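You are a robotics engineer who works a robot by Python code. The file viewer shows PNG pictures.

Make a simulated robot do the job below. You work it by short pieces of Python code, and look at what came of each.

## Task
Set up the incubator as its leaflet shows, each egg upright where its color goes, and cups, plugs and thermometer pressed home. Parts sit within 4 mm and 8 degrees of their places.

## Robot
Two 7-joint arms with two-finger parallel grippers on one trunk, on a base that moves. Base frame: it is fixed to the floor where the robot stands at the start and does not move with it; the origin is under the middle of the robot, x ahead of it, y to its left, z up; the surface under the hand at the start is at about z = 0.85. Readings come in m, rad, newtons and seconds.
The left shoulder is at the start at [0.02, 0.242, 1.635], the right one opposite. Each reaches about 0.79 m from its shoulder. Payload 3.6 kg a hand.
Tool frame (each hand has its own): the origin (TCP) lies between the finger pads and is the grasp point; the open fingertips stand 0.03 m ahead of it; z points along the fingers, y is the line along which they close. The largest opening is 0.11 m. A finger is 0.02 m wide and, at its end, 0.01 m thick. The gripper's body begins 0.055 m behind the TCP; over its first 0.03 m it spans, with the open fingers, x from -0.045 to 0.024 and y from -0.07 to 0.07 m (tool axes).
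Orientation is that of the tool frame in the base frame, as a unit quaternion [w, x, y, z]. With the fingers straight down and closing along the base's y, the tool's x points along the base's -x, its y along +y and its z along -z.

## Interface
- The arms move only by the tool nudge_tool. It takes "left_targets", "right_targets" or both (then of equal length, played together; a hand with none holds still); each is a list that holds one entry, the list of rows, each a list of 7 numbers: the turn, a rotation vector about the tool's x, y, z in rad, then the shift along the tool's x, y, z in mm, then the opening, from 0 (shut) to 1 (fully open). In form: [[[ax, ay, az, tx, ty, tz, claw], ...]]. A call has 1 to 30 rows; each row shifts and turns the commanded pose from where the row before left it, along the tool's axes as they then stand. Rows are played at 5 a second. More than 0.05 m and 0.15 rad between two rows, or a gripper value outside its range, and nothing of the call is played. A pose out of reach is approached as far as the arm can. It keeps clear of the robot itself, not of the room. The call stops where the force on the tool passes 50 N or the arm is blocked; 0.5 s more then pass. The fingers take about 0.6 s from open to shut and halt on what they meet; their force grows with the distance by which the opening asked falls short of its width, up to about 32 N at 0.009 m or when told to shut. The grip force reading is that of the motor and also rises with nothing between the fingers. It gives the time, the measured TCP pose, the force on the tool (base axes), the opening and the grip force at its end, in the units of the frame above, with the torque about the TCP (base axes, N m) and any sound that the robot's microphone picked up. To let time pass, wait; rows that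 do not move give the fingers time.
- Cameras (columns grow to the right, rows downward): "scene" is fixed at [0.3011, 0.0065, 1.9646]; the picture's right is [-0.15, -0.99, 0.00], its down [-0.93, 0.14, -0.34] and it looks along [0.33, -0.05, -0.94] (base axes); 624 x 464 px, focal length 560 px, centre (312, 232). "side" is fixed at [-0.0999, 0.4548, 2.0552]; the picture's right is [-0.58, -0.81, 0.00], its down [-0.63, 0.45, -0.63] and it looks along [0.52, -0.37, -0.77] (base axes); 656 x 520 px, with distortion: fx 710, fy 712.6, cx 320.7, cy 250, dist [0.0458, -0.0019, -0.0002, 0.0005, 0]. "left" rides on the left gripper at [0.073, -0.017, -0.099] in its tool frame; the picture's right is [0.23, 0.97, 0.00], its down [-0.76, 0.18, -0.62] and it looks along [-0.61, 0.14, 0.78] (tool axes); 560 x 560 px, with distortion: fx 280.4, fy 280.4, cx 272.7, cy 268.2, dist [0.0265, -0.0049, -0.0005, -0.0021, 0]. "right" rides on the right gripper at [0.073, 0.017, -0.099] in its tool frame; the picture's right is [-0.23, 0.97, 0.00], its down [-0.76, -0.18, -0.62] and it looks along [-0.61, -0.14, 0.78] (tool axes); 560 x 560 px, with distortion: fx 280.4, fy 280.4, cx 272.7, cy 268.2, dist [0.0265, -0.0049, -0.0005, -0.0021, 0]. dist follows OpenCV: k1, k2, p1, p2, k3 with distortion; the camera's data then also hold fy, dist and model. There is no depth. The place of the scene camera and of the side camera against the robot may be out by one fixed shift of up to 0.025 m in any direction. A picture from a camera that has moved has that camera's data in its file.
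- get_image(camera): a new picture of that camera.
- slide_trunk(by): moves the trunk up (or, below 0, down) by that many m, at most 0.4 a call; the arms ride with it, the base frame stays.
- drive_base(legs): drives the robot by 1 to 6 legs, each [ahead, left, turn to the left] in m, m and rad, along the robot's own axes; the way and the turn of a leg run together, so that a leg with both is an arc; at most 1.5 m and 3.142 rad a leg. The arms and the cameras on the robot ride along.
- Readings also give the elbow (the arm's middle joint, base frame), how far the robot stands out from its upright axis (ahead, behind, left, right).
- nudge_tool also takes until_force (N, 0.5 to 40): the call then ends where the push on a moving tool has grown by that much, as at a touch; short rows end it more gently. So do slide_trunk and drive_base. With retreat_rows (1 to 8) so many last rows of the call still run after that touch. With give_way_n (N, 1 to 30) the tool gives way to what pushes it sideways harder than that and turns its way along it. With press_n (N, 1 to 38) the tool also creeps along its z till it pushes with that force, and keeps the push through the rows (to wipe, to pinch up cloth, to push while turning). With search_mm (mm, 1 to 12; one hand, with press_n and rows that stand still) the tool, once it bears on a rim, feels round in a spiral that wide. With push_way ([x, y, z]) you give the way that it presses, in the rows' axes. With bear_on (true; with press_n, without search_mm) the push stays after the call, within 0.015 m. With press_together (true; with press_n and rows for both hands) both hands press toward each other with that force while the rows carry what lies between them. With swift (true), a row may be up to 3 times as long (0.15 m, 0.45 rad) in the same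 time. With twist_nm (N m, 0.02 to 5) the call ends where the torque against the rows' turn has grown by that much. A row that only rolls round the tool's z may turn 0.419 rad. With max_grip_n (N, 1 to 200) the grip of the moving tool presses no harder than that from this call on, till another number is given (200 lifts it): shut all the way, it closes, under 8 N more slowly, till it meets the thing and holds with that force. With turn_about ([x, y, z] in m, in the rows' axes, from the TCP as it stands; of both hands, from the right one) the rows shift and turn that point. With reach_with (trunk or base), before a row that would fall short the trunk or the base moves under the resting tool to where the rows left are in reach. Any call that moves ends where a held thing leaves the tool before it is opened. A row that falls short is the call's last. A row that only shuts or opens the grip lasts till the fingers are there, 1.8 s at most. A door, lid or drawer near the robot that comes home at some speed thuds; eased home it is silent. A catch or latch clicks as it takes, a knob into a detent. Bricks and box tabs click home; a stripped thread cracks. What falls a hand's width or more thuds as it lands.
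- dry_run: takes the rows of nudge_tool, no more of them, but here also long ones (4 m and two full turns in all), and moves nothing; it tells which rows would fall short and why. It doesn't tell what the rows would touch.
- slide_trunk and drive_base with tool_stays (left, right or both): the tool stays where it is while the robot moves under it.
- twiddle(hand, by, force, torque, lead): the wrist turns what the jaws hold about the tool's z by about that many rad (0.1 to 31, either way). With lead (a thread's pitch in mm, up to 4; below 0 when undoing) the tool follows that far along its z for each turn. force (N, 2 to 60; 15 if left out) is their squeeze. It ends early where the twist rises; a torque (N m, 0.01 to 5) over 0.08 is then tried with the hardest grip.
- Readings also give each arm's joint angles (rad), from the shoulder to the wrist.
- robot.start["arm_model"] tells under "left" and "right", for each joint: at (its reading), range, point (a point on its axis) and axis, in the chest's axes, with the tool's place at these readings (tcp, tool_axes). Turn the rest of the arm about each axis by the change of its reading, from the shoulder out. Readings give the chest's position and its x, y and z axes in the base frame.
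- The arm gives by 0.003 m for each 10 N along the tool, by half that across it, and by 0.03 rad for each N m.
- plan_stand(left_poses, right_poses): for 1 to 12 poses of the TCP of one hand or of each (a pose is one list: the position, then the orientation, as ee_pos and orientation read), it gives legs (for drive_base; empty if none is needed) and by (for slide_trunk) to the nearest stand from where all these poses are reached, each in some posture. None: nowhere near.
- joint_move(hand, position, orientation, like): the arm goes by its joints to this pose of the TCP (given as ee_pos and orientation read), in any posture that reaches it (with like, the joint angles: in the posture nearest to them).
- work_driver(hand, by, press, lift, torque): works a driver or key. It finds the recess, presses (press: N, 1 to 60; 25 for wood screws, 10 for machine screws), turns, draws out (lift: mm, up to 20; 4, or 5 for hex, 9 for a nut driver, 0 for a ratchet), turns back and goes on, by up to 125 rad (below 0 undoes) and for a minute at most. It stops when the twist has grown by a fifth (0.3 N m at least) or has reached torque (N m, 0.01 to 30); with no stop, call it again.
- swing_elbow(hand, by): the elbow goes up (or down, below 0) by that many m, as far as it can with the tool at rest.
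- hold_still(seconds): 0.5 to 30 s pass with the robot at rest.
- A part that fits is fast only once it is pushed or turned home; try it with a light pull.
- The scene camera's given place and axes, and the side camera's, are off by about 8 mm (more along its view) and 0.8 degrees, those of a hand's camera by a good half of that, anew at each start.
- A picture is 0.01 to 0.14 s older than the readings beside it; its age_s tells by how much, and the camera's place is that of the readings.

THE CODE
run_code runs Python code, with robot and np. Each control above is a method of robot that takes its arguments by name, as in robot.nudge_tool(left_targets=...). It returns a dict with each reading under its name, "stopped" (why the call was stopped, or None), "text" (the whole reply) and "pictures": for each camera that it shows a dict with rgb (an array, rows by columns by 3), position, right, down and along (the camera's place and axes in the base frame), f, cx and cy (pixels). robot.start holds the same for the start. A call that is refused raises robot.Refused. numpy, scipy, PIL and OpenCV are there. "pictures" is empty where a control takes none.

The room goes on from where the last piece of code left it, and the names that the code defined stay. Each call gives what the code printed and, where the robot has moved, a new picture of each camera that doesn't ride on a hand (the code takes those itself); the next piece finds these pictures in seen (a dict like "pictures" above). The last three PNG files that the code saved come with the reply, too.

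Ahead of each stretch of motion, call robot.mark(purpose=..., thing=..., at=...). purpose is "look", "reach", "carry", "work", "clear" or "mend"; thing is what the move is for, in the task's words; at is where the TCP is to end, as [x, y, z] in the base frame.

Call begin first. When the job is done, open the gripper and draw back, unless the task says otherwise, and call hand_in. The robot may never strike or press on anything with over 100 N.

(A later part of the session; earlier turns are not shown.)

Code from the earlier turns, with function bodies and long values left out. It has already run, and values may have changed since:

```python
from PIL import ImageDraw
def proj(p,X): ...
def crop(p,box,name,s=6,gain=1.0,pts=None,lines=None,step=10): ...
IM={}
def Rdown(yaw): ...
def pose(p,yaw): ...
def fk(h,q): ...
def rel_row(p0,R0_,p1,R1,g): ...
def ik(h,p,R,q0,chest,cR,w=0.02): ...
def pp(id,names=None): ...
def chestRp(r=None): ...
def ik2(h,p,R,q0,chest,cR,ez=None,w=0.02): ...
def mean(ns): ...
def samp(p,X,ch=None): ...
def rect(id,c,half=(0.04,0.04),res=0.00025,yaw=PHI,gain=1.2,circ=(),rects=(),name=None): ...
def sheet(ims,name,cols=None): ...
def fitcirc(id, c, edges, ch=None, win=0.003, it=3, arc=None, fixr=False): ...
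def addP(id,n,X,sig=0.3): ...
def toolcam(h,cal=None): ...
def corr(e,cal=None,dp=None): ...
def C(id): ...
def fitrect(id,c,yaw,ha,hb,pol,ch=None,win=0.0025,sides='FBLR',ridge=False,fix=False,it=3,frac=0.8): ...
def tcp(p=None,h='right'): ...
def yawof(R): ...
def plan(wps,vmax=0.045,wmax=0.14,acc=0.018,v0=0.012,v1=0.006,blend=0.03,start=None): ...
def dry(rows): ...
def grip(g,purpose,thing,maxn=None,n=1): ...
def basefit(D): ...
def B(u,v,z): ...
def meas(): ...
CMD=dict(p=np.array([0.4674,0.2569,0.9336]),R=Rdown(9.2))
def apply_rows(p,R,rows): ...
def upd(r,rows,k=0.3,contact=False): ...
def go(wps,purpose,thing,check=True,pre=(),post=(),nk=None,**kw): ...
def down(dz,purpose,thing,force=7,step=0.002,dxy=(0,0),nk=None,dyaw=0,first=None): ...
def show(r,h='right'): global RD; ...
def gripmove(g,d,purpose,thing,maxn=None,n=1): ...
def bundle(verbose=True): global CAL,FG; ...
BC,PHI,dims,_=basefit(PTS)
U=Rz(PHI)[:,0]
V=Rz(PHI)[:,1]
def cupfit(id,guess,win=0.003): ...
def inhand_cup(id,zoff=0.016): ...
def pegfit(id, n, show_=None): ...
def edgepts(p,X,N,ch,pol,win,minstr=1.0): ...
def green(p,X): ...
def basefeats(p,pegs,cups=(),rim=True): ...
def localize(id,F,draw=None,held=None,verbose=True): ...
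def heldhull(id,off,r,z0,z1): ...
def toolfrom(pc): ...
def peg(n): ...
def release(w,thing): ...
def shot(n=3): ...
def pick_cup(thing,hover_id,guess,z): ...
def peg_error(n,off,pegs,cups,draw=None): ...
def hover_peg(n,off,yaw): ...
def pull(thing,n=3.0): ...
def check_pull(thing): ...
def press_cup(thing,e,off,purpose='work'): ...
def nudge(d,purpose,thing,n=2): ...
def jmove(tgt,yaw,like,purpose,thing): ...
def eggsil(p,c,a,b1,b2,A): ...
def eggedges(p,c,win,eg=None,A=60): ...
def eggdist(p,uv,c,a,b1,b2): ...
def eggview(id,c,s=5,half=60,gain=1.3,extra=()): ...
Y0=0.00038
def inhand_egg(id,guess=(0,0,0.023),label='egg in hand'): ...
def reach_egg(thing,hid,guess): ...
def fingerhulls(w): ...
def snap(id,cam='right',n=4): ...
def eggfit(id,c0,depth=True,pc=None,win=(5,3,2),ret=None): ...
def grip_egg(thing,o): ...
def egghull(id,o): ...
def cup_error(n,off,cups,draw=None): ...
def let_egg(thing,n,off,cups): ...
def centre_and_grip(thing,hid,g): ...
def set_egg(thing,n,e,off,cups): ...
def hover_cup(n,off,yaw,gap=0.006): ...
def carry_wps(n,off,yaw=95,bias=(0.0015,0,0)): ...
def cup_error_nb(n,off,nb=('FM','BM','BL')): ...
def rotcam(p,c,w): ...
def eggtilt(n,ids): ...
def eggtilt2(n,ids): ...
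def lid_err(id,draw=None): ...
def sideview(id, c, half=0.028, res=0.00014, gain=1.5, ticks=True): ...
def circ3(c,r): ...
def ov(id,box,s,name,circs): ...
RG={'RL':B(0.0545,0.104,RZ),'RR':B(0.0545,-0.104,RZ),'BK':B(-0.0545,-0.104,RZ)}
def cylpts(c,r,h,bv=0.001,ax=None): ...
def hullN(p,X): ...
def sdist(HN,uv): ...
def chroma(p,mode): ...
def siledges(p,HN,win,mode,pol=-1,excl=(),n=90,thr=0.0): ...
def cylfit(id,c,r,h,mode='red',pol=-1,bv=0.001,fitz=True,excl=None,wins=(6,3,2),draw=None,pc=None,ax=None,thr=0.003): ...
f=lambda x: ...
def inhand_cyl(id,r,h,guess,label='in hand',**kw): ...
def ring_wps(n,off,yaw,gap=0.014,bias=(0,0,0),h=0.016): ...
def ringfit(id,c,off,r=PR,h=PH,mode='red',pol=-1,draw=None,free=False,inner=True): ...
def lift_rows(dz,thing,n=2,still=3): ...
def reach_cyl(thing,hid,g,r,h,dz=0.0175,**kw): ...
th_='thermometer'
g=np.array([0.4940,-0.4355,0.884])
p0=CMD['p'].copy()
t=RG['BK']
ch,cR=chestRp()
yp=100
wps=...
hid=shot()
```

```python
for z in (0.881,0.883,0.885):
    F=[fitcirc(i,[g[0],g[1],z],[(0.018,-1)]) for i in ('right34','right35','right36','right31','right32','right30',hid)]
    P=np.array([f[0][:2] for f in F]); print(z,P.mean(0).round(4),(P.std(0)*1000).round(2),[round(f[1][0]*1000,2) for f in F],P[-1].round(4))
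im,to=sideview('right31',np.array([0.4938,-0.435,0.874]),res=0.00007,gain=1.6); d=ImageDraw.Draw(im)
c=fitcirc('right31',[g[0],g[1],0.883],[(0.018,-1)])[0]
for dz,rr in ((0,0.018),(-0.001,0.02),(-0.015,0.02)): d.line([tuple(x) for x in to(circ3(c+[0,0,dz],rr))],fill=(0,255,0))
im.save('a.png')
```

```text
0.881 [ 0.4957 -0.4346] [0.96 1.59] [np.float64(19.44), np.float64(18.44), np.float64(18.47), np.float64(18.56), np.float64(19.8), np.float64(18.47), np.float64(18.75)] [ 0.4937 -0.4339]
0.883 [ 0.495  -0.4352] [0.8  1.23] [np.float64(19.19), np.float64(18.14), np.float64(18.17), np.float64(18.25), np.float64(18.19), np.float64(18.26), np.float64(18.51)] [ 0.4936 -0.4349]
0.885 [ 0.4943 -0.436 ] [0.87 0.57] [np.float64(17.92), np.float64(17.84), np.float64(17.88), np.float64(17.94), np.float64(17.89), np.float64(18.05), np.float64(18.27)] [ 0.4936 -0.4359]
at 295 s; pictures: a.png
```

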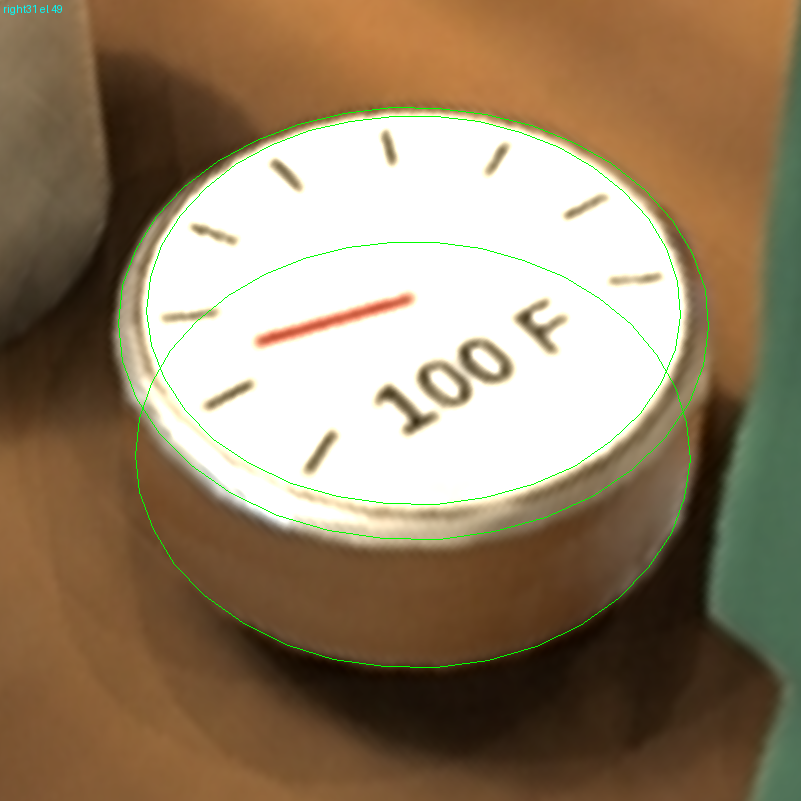

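```python
TZ=0.8845
def dial(id,c,label=''):
    p,R=tcp(IM[id]['p']); c,rs,e_,m=fitcirc(id,c,[(0.018,-1)]); o=R.T@(c-p); print(label,c.round(4),(o*1000).round(2),'r %.2f res %.2f'%(rs[0]*1000,e_),m); return c,o
p,R=tcp(IM[hid]['p']); c,o=dial(hid,[g[0],g[1],TZ],'hover')
t=CMD['p'].copy(); t[:2]+=0.85*(c-R[:,1]*Y0-p)[:2]; t[2]=0.9015
r=go([(t,None,None)],'reach',th_,v0=0.008,v1=0.003,acc=0.006)
id=shot(); c,o=dial(id,c,'before closing')
crop(IM[id]['p'],(190,150,370,310),'a.png',7,1.0,step=20,pts=proj(C(id),circ3(c,0.018)))
```

```text
hover [ 0.4936 -0.4356  0.8845] [ 2.9  -0.75 55.5 ] r 18.33 res 0.12 72
t 296.2 stop None | p [0.4964, -0.4381, 0.9018] F [0.5, -0.3, 0.1] T [-0.01, 0.01, 0.01] w 0.058 gf 0.2 q [1.01, 2.27, -2.24, 2.01, 1.65, -0.4, -0.98] elb [0.403, -0.476, 1.364]
   meas [ 0.496  -0.438   0.9017] yaw 100.14 tilt [-0.15  0.14] | cmd est [ 0.4953 -0.4374  0.9016] 99.98
before closing [ 0.4936 -0.436   0.8845] [-2.21  1.5  17.17] r 18.38 res 0.16 72
at 296 s; pictures: scene, side, a.png
```

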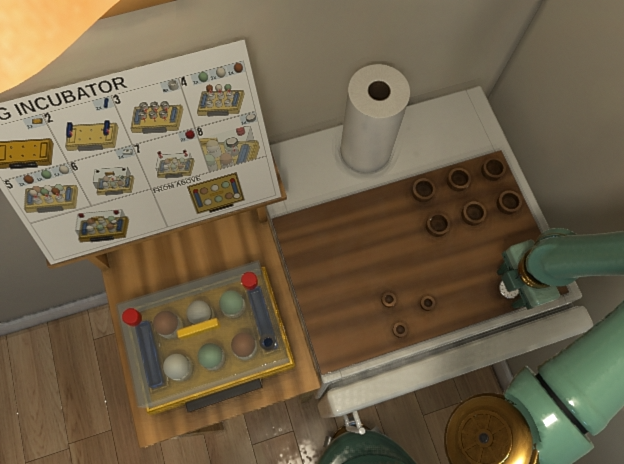

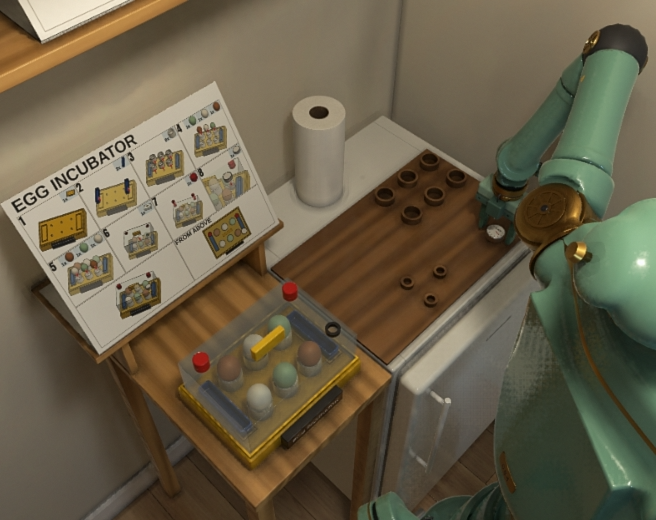

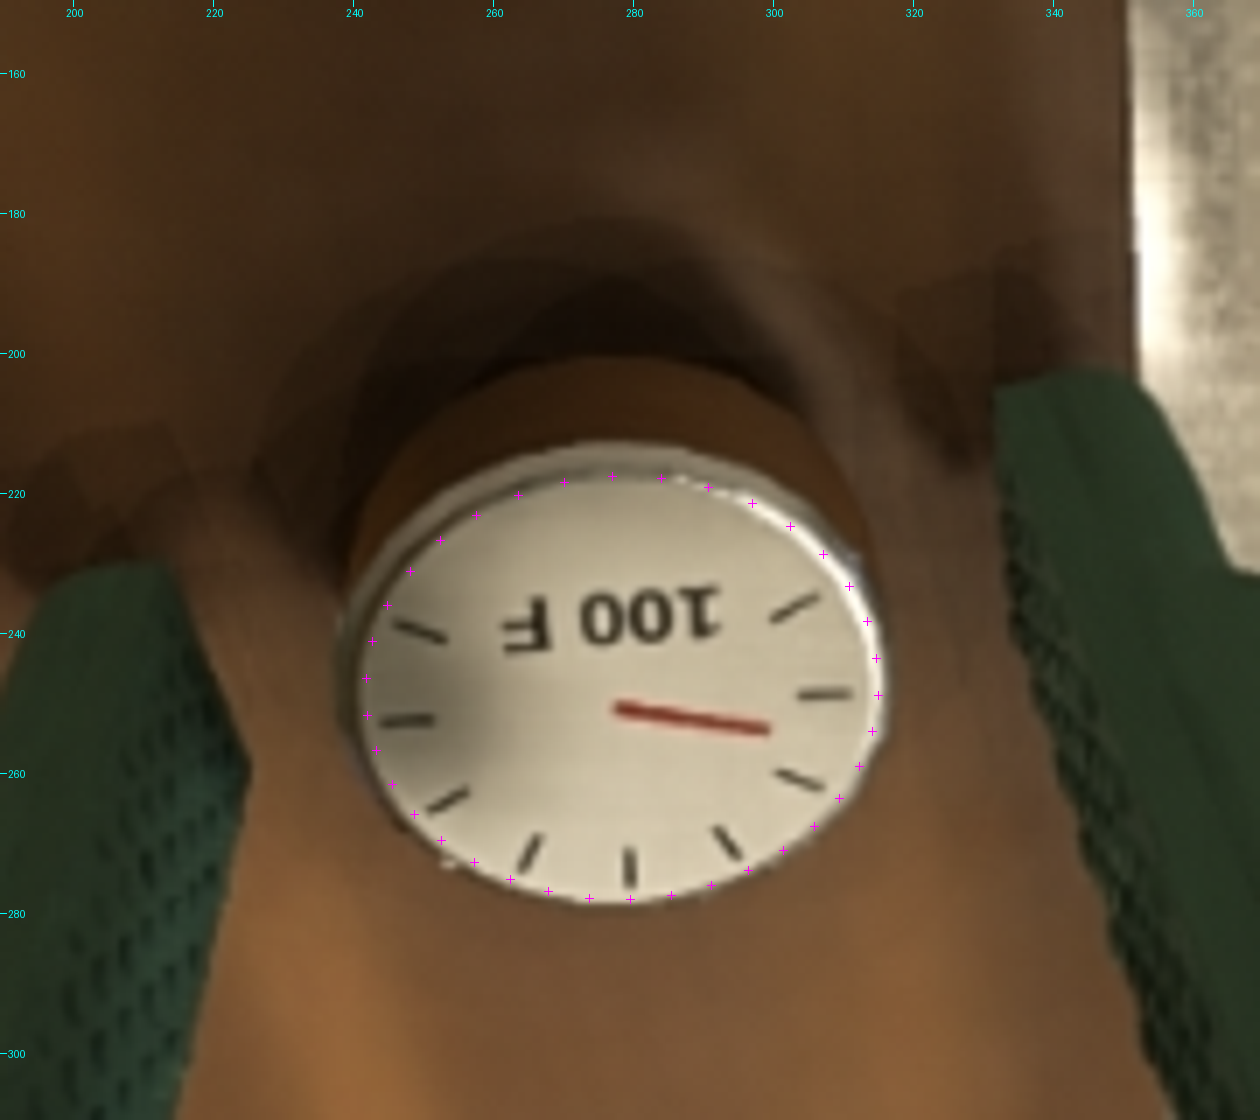

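```python
d=CMD['R']@np.array([0.6*o[0],0.8*(o[1]-Y0),0]); d[2]=0
r=gripmove(0,d,'reach',th_,30)
idT=shot(); p,R=tcp(IM[idT]['p']); c,off=dial(idT,c,'in hand')
zt=(p[2]+r['right_ee_pos'][2])/2-TZ; c,off=dial(idT,np.r_[c[:2],p[2]-zt],'in hand')
rect(idT,c,(0.028,0.028),0.00007,PHI,1.2,circ=[0.018],name='a.png')
TH=0.0165
t,p0=ring_wps('BK',off,16.5,gap=0.012,h=TH)
wps=[([p0[0]+0.003,p0[1],0.955],None,None),([0.57,-0.28,1.0],75,None),([0.55,-0.09,1.06],45,None),([t[0]+0.008,t[1]-0.010,1.06],16.5,None),(t,16.5,None)]
rows,Q=plan(wps,acc=0.011,v0=0.008,v1=0.003,blend=0.04); print(len(rows),t); print(dry(rows+[[0,0,0,0,0,16,0]]*2)[:900]); print(Q[:,:4].round(3))
```

```text
t 297.4 stop None | p [0.496, -0.4356, 0.9017] F [-0.9, -0.5, 0.1] T [-0.03, -0.03, -0.03] w 0.0378 gf 31.9 q [1.0, 2.27, -2.24, 2.01, 1.63, -0.4, -0.96] elb [0.406, -0.475, 1.364]
   meas [ 0.4949 -0.436   0.9017] yaw 100.17 tilt [-0.13  0.13] | cmd est [ 0.4944 -0.4361  0.9016] 100.03
in hand [ 0.4933 -0.4364  0.8845] [ 0.02  0.53 17.13] r 19.21 res 0.11 63
in hand [ 0.4933 -0.4364  0.8845] [-0.    0.52 17.16] r 19.22 res 0.11 63
18 [0.44820233 0.04017292 1.04046434]
every row is in reach
[[  0.494  -0.436   0.909 100.11 ]
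 [  0.496  -0.436   0.927 100.11 ]
 [  0.502  -0.426   0.952  98.469]
 [  0.517  -0.394   0.967  93.283]
 [  0.535  -0.356   0.978  87.229]
 [  0.552  -0.318   0.989  81.175]
 [  0.565  -0.279   1.     74.906]
 [  0.566  -0.238   1.013  68.43 ]
 [  0.561  -0.198   1.026  62.001]
 [  0.557  -0.157   1.039  55.572]
 [  0.552  -0.116   1.051  49.08 ]
 [  0.538  -0.077   1.059  41.691]
 [  0.514  -0.044   1.06   34.042]
 [  0.489  -0.012   1.06   26.392]
 [  0.468   0.015   1.059  20.276]
 [  0.454   0.033   1.053  16.724]
 [  0.449   0.039   1.043  16.5  ]
 [  0.448   0.04    1.04   16.5  ]]
at 297 s; pictures: scene, side, a.png
```

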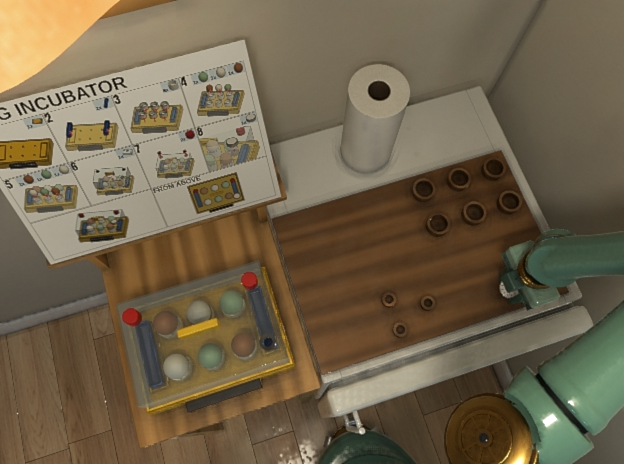

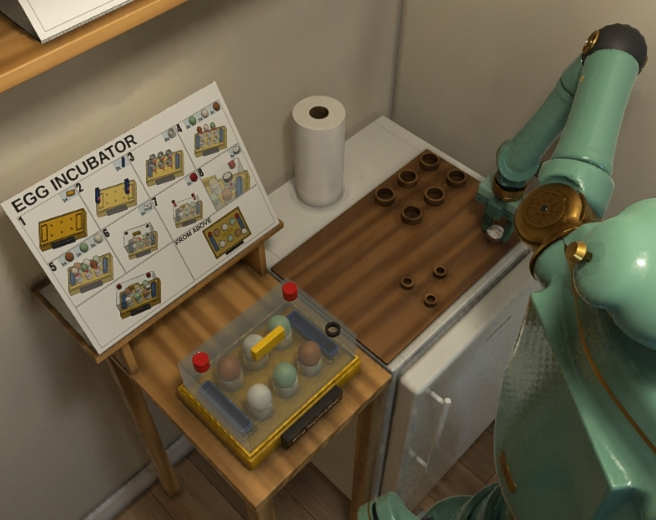

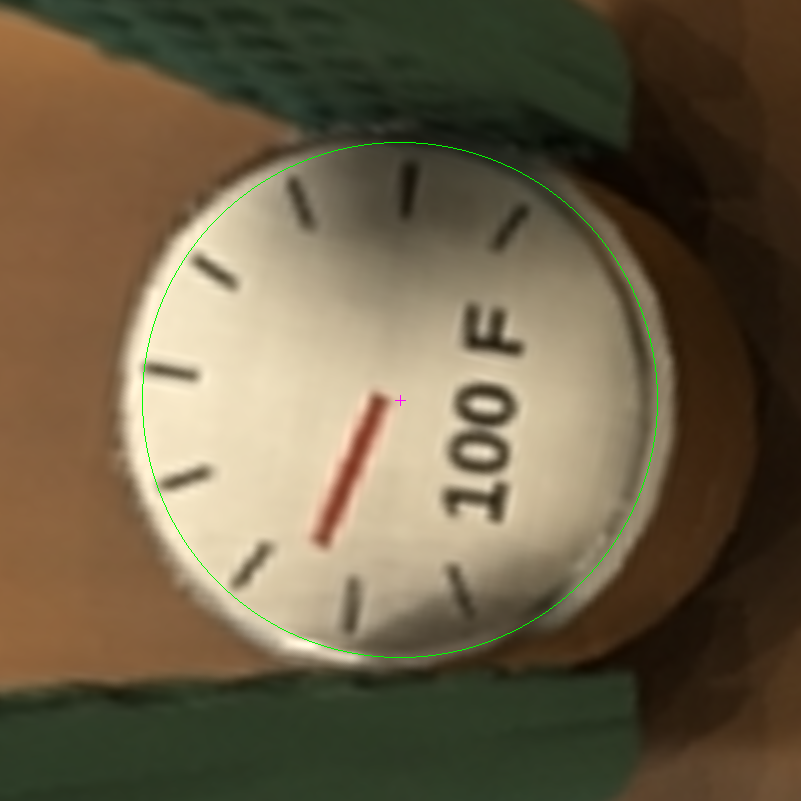

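```python
off=R.T@(c+0.0014*V+0.0002*U-p); print(off)
t,p0=ring_wps('BK',off,17,gap=0.012,h=TH,bias=(-0.0005,-0.0007,0))
wps=[([p0[0]+0.003,p0[1],0.955],None,None),([0.57,-0.28,1.0],75,None),([0.55,-0.09,1.06],45,None),([t[0]+0.008,t[1]-0.010,1.06],17,None),(t,17,None)]
r=go(wps,'carry',th_,acc=0.011,v0=0.008,v1=0.003,blend=0.04)
id=shot()
print(dry([[0,0,0,0,0,11,0]]*3))
e,cc=ringfit(id,RG['BK'],off,r=0.02,h=TH,mode='gray',pol=1,draw='a.png',inner=False)
p,R=tcp(IM[id]['p']); rect(id,p+R@off,(0.028,0.028),0.00007,PHI,1.6,circ=[0.018],name='b.png')
```

```text
[-0.00140053  0.00030207  0.01716706]
t 301.4 stop None | p [0.4455, 0.0387, 1.0405] F [0.6, 0.4, -0.1] T [0.02, -0.06, -0.07] w 0.0378 gf 32.4 q [-0.64, 2.35, 0.35, 2.2, 2.06, -0.98, 2.01] elb [0.523, -0.169, 1.419]
   meas [0.4458 0.039  1.0411] yaw 17.13 tilt [ 0.02 -0.04] | cmd est [0.4462 0.0392 1.0406] 17.04
every row is in reach
ring [0.4481 0.0396 0.9868] [13.57  8.7   8.8 ] res 0.21 32 0 | tip - ring mm [-0.74  0.31 13.17]
at 301 s; pictures: scene, side, a.png, b.png
```

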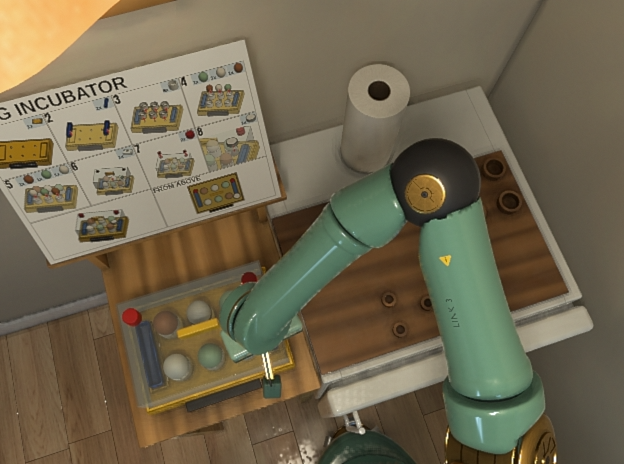

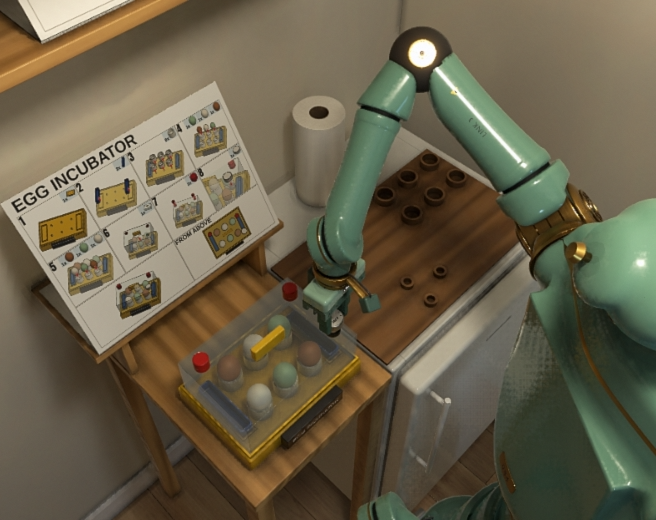

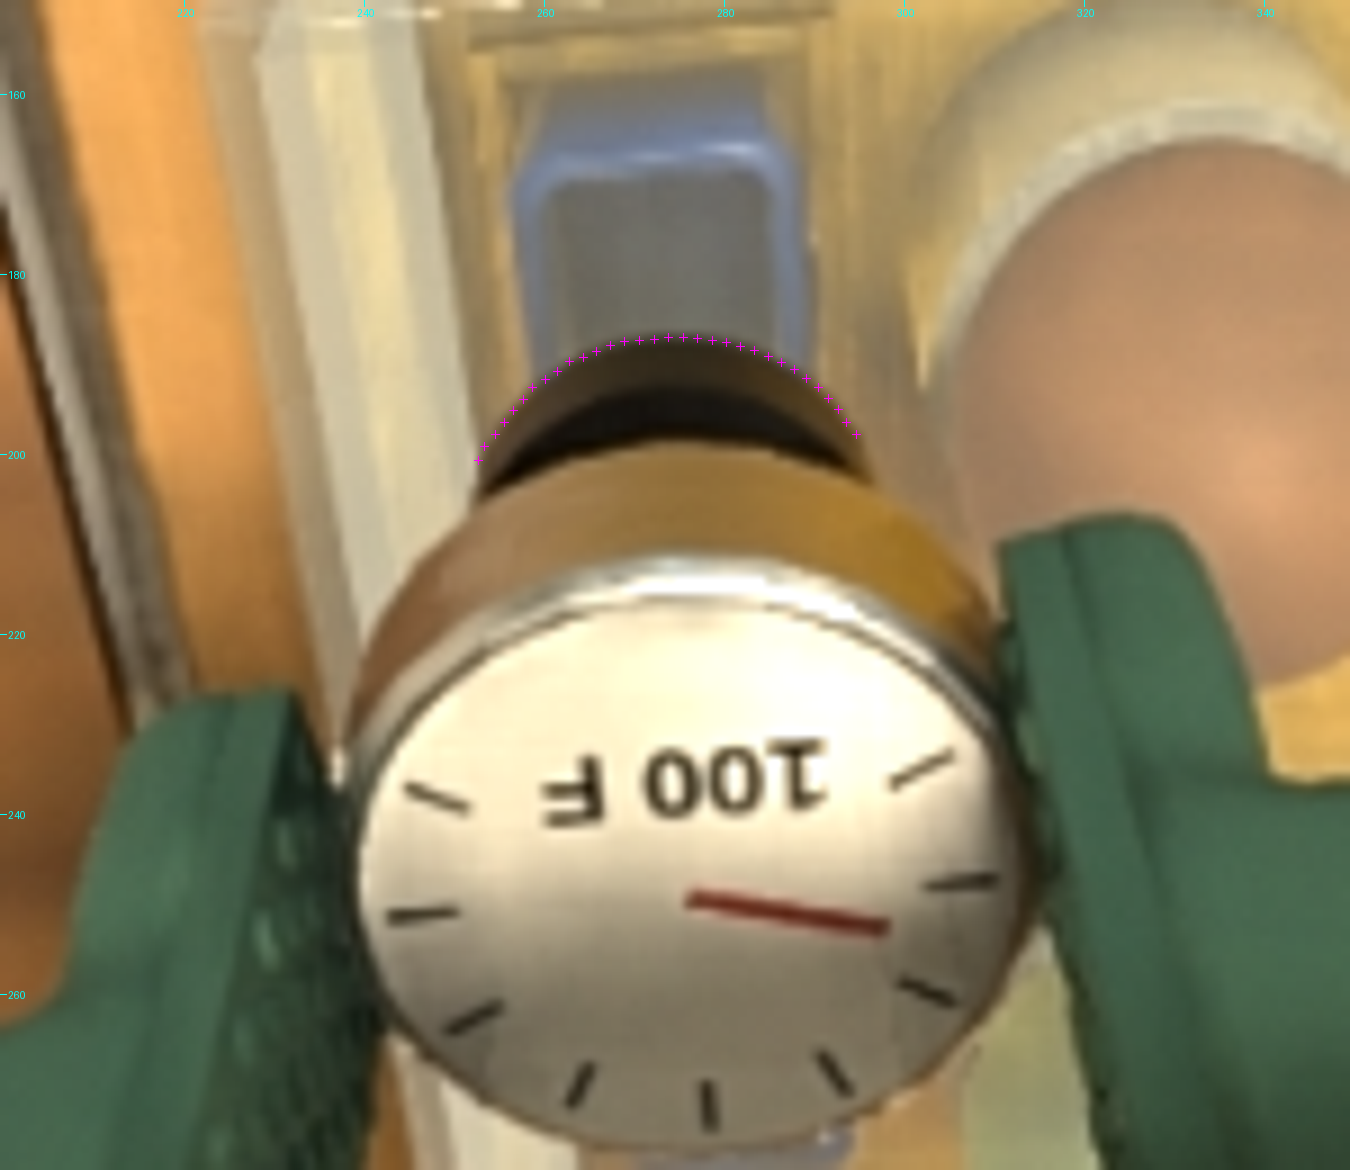

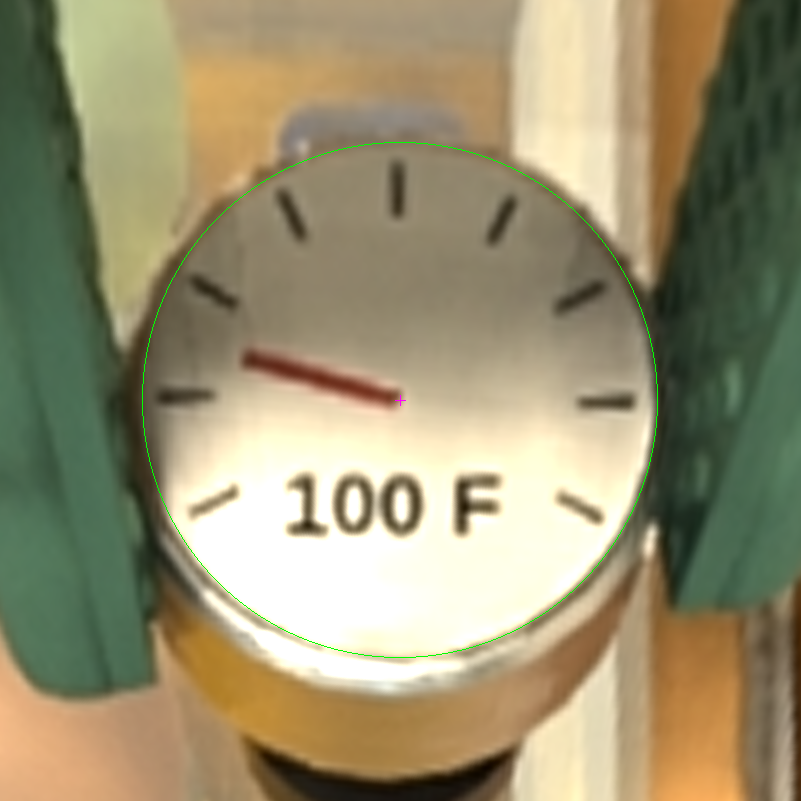

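```python
t=CMD['p']+[0.0005,-0.0003,-0.0100]
r=go([(t,None,None)],'carry',th_,v0=0.006,v1=0.003,acc=0.004)
id=shot(); e,cc=ringfit(id,cc,off,r=0.0193,h=TH,mode='gray',pol=1,draw='a.png',inner=False)
print(dry([[0,0,0,0,0,8,0]]*3))
```

```text
t 302.4 stop None | p [0.4479, 0.0388, 1.0314] F [-0.9, -0.1, -0.9] T [0.0, -0.02, 0.05] w 0.0378 gf 31.9 q [-0.67, 2.35, 0.34, 2.19, 2.02, -0.96, 2.02] elb [0.526, -0.165, 1.412]
   meas [0.4479 0.0386 1.0306] yaw 17.16 tilt [ 0.04 -0.06] | cmd est [0.447  0.0388 1.0306] 17.07
ring [0.4483 0.0388 0.9868] [13.55  8.7   8.8 ] res 0.07 23 0 | tip - ring mm [0.92 0.25 1.33]
every row is in reach
at 302 s; pictures: scene, side, a.png
```

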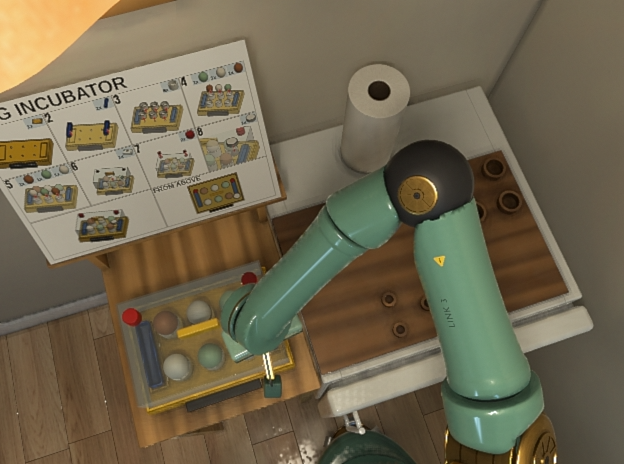

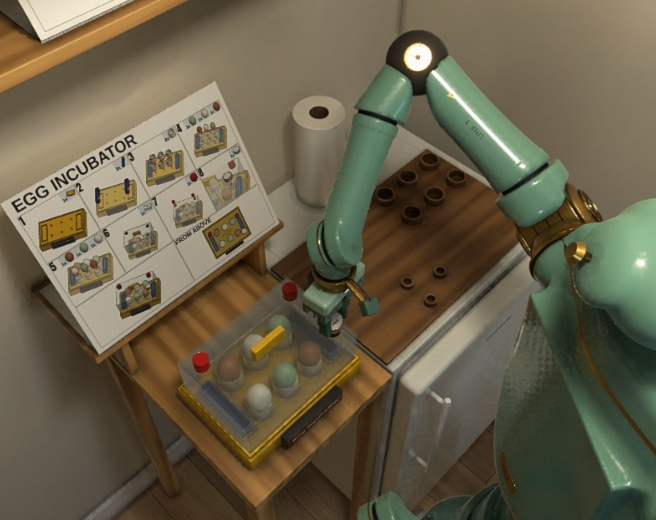

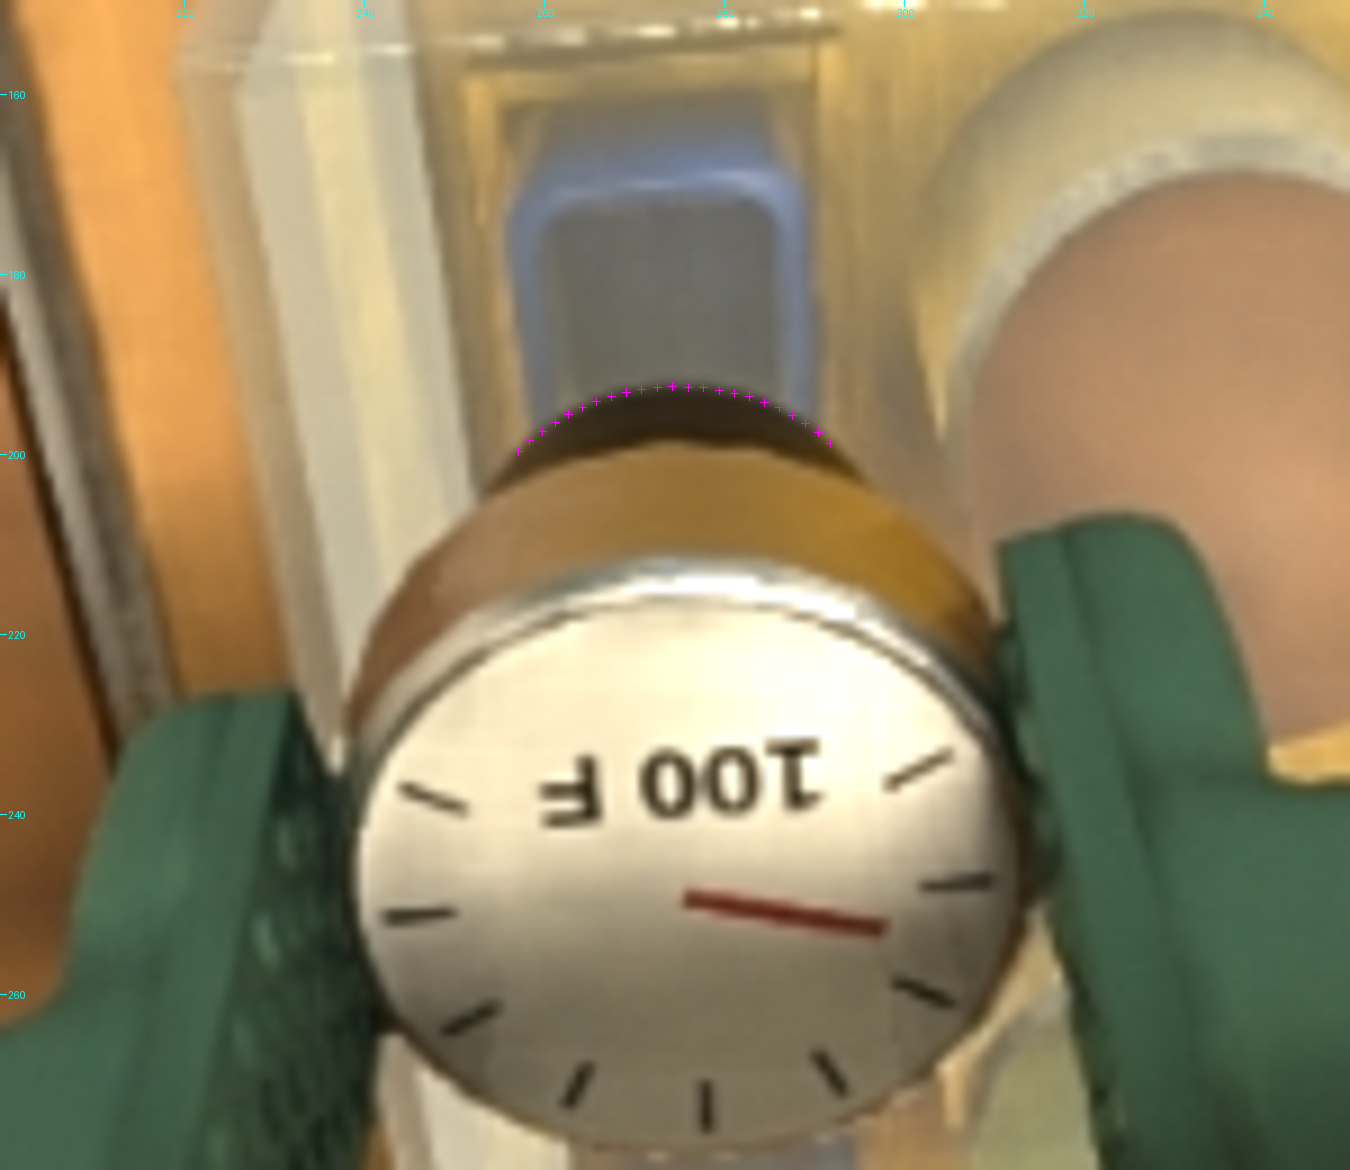

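```python
r=down(0.002+0.008+0.011,'work',th_,force=18,step=0.0015,dxy=(-0.0005,-0.0001),first=[0.0008])
id=shot(); p,R=tcp(IM[id]['p']); print('top z',(p+R@off).round(4))
crop(IM[id]['p'],(200,150,350,280),'a.png',7,1.4,step=20)
```

```text
t 305.7 stop stopped in row 14 (right hand): the force on the tool changed by as much as was asked; the | p [0.4469, 0.0401, 1.02] F [0.1, -0.5, 2.7] T [0.02, -0.02, 0.0] w 0.0376 gf 31.5 q [-0.7, 2.35, 0.35, 2.19, 1.97, -0.94, 2.05] elb [0.525, -0.159, 1.408]
   heard : snap
   meas [0.447  0.0395 1.0207] yaw 17.14 tilt [0.38 0.13] | cmd est [0.4465 0.0387 1.0199] 17.07
top z [0.4485 0.0396 1.0042]
at 306 s; pictures: scene, side, a.png
```

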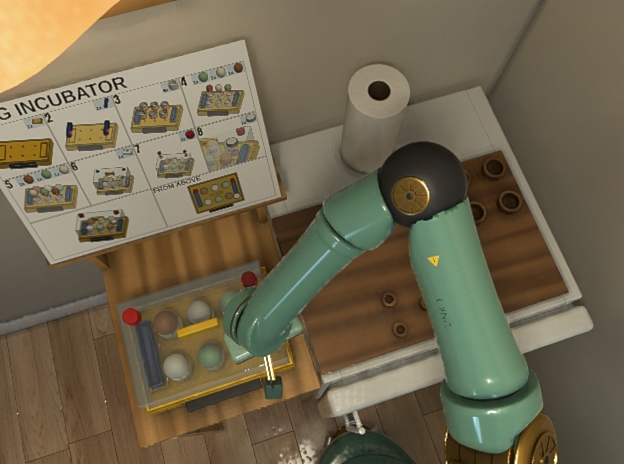

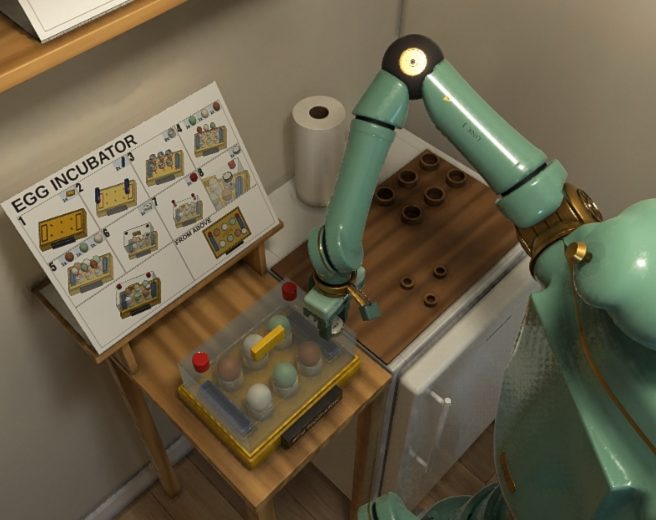

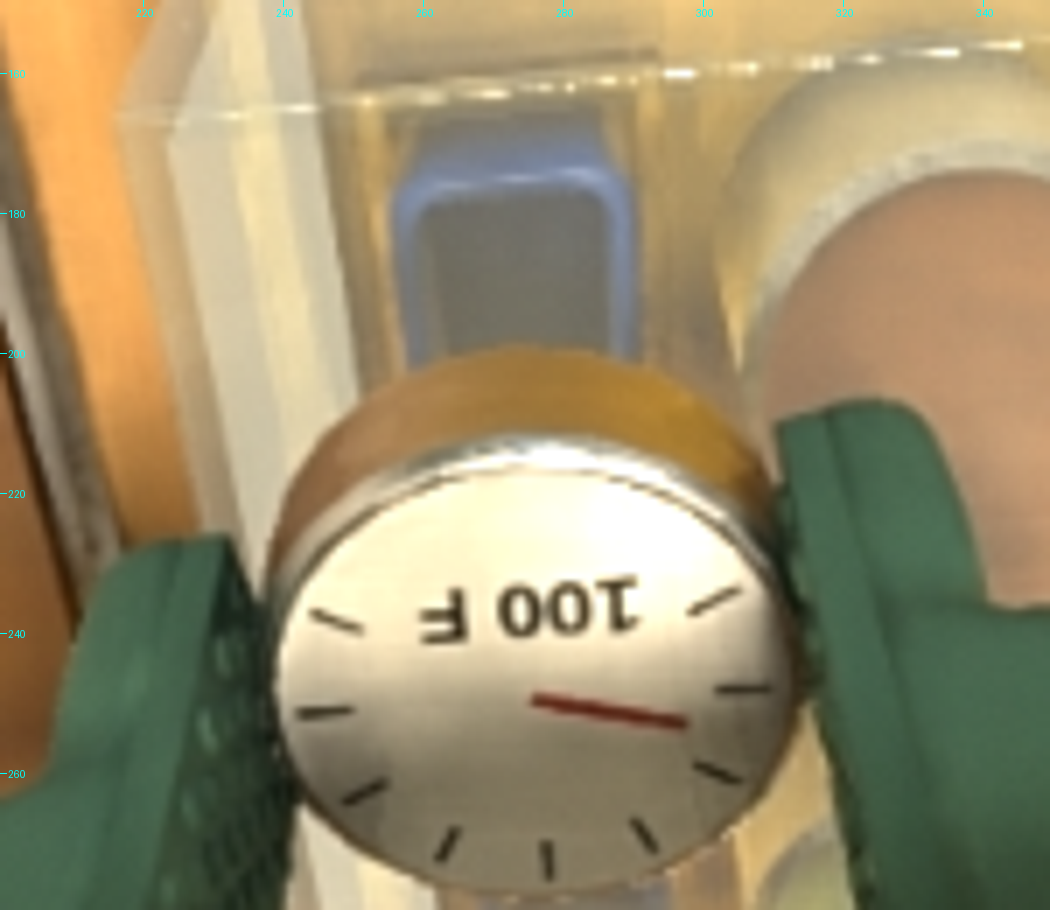

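```python
r=lift_rows(0.0018,th_,n=1)
id=shot(); p,R=tcp(IM[id]['p']); print('top z',(p+R@off).round(4))
crop(IM[id]['p'],(200,150,350,280),'a.png',7,1.4,step=20)
```

```text
t 306.6 stop None | p [0.446, 0.0393, 1.0211] F [-0.2, 0.7, -3.0] T [0.05, -0.02, 0.05] w 0.0378 gf 31.5 q [-0.7, 2.35, 0.35, 2.19, 1.97, -0.95, 2.05] elb [0.522, -0.161, 1.408]
   right_mean force : [0.03, 0.25, -3.31]
   meas [0.4467 0.039  1.0211] yaw 17.19 tilt [0.42 0.04] | cmd est [0.4465 0.0387 1.022 ] 17.07
top z [0.4488 0.0394 1.004 ]
at 307 s; pictures: scene, side, a.png
```

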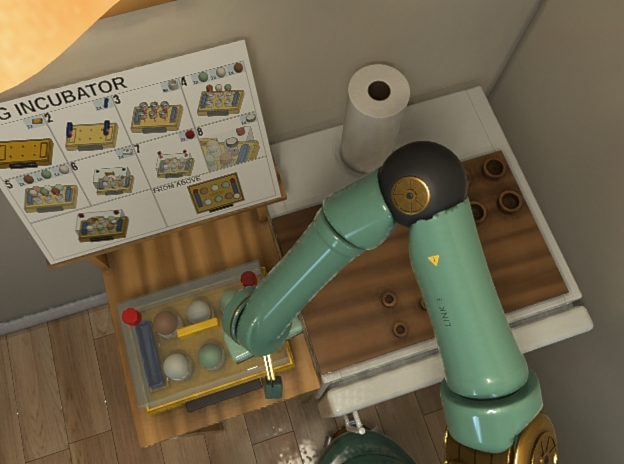

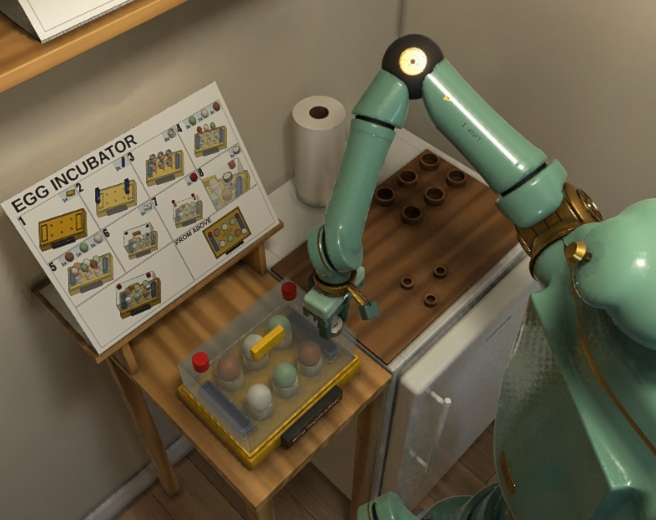

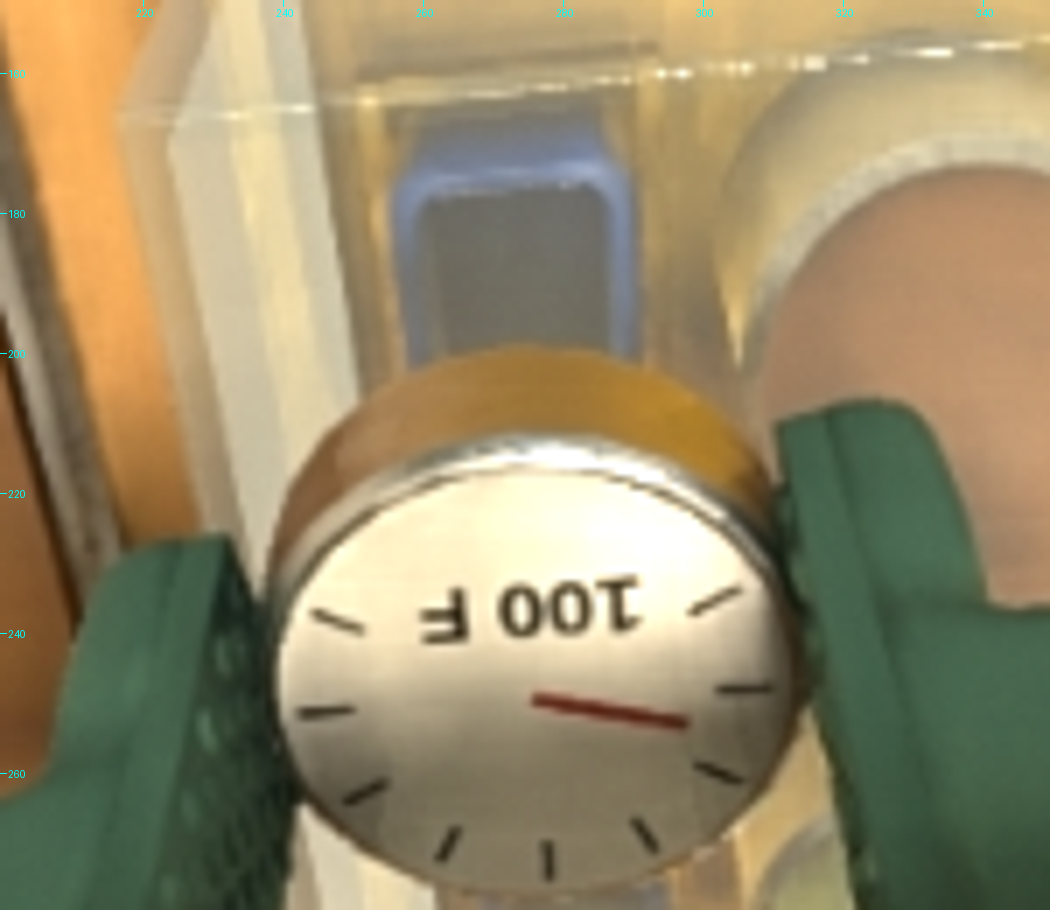

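```python
r=release(0.06,th_)
p0=CMD['p'].copy()
wps=[([p0[0],p0[1],1.085],17,None),([0.55,-0.10,1.12],80,0.11)]
r=go(wps,'clear',th_,acc=0.012,v0=0.008,v1=0.006,blend=0.03)
fid=shot(); snap('scene_f','scene',4); snap('side_f','side',4)
crop(IM[fid]['p'],(80,130,480,400),'a.png',4,1.2,step=50)
crop(IM['scene_f']['p'],(100,240,320,430),'b.png',6,1.4,step=50)
crop(IM['side_f']['p'],(165,265,385,480),'c.png',6,1.5,step=50)
```

```text
t 307.2 stop None | p [0.4476, 0.0386, 1.0214] F [0.8, -0.4, -0.1] T [0.02, 0.01, 0.02] w 0.0601 gf 0.1 q [-0.7, 2.35, 0.35, 2.19, 1.98, -0.95, 2.05] elb [0.523, -0.162, 1.407]
   right_mean force : [-0.07, -0.46, -1.13]
t 310.1 stop None | p [0.5502, -0.1006, 1.1209] F [0.1, 1.5, 0.1] T [0.01, 0.01, 0.01] w 0.1102 gf 0.1 q [0.58, 1.95, -0.57, 2.2, 2.3, -1.6, 0.58] elb [0.499, -0.382, 1.367]
   meas [ 0.5503 -0.1003  1.1203] yaw 79.97 tilt [-0.18  0.18] | cmd est [ 0.5501 -0.1001  1.1201] 79.99
at 310 s; pictures: scene, side, a.png, b.png, c.png
```

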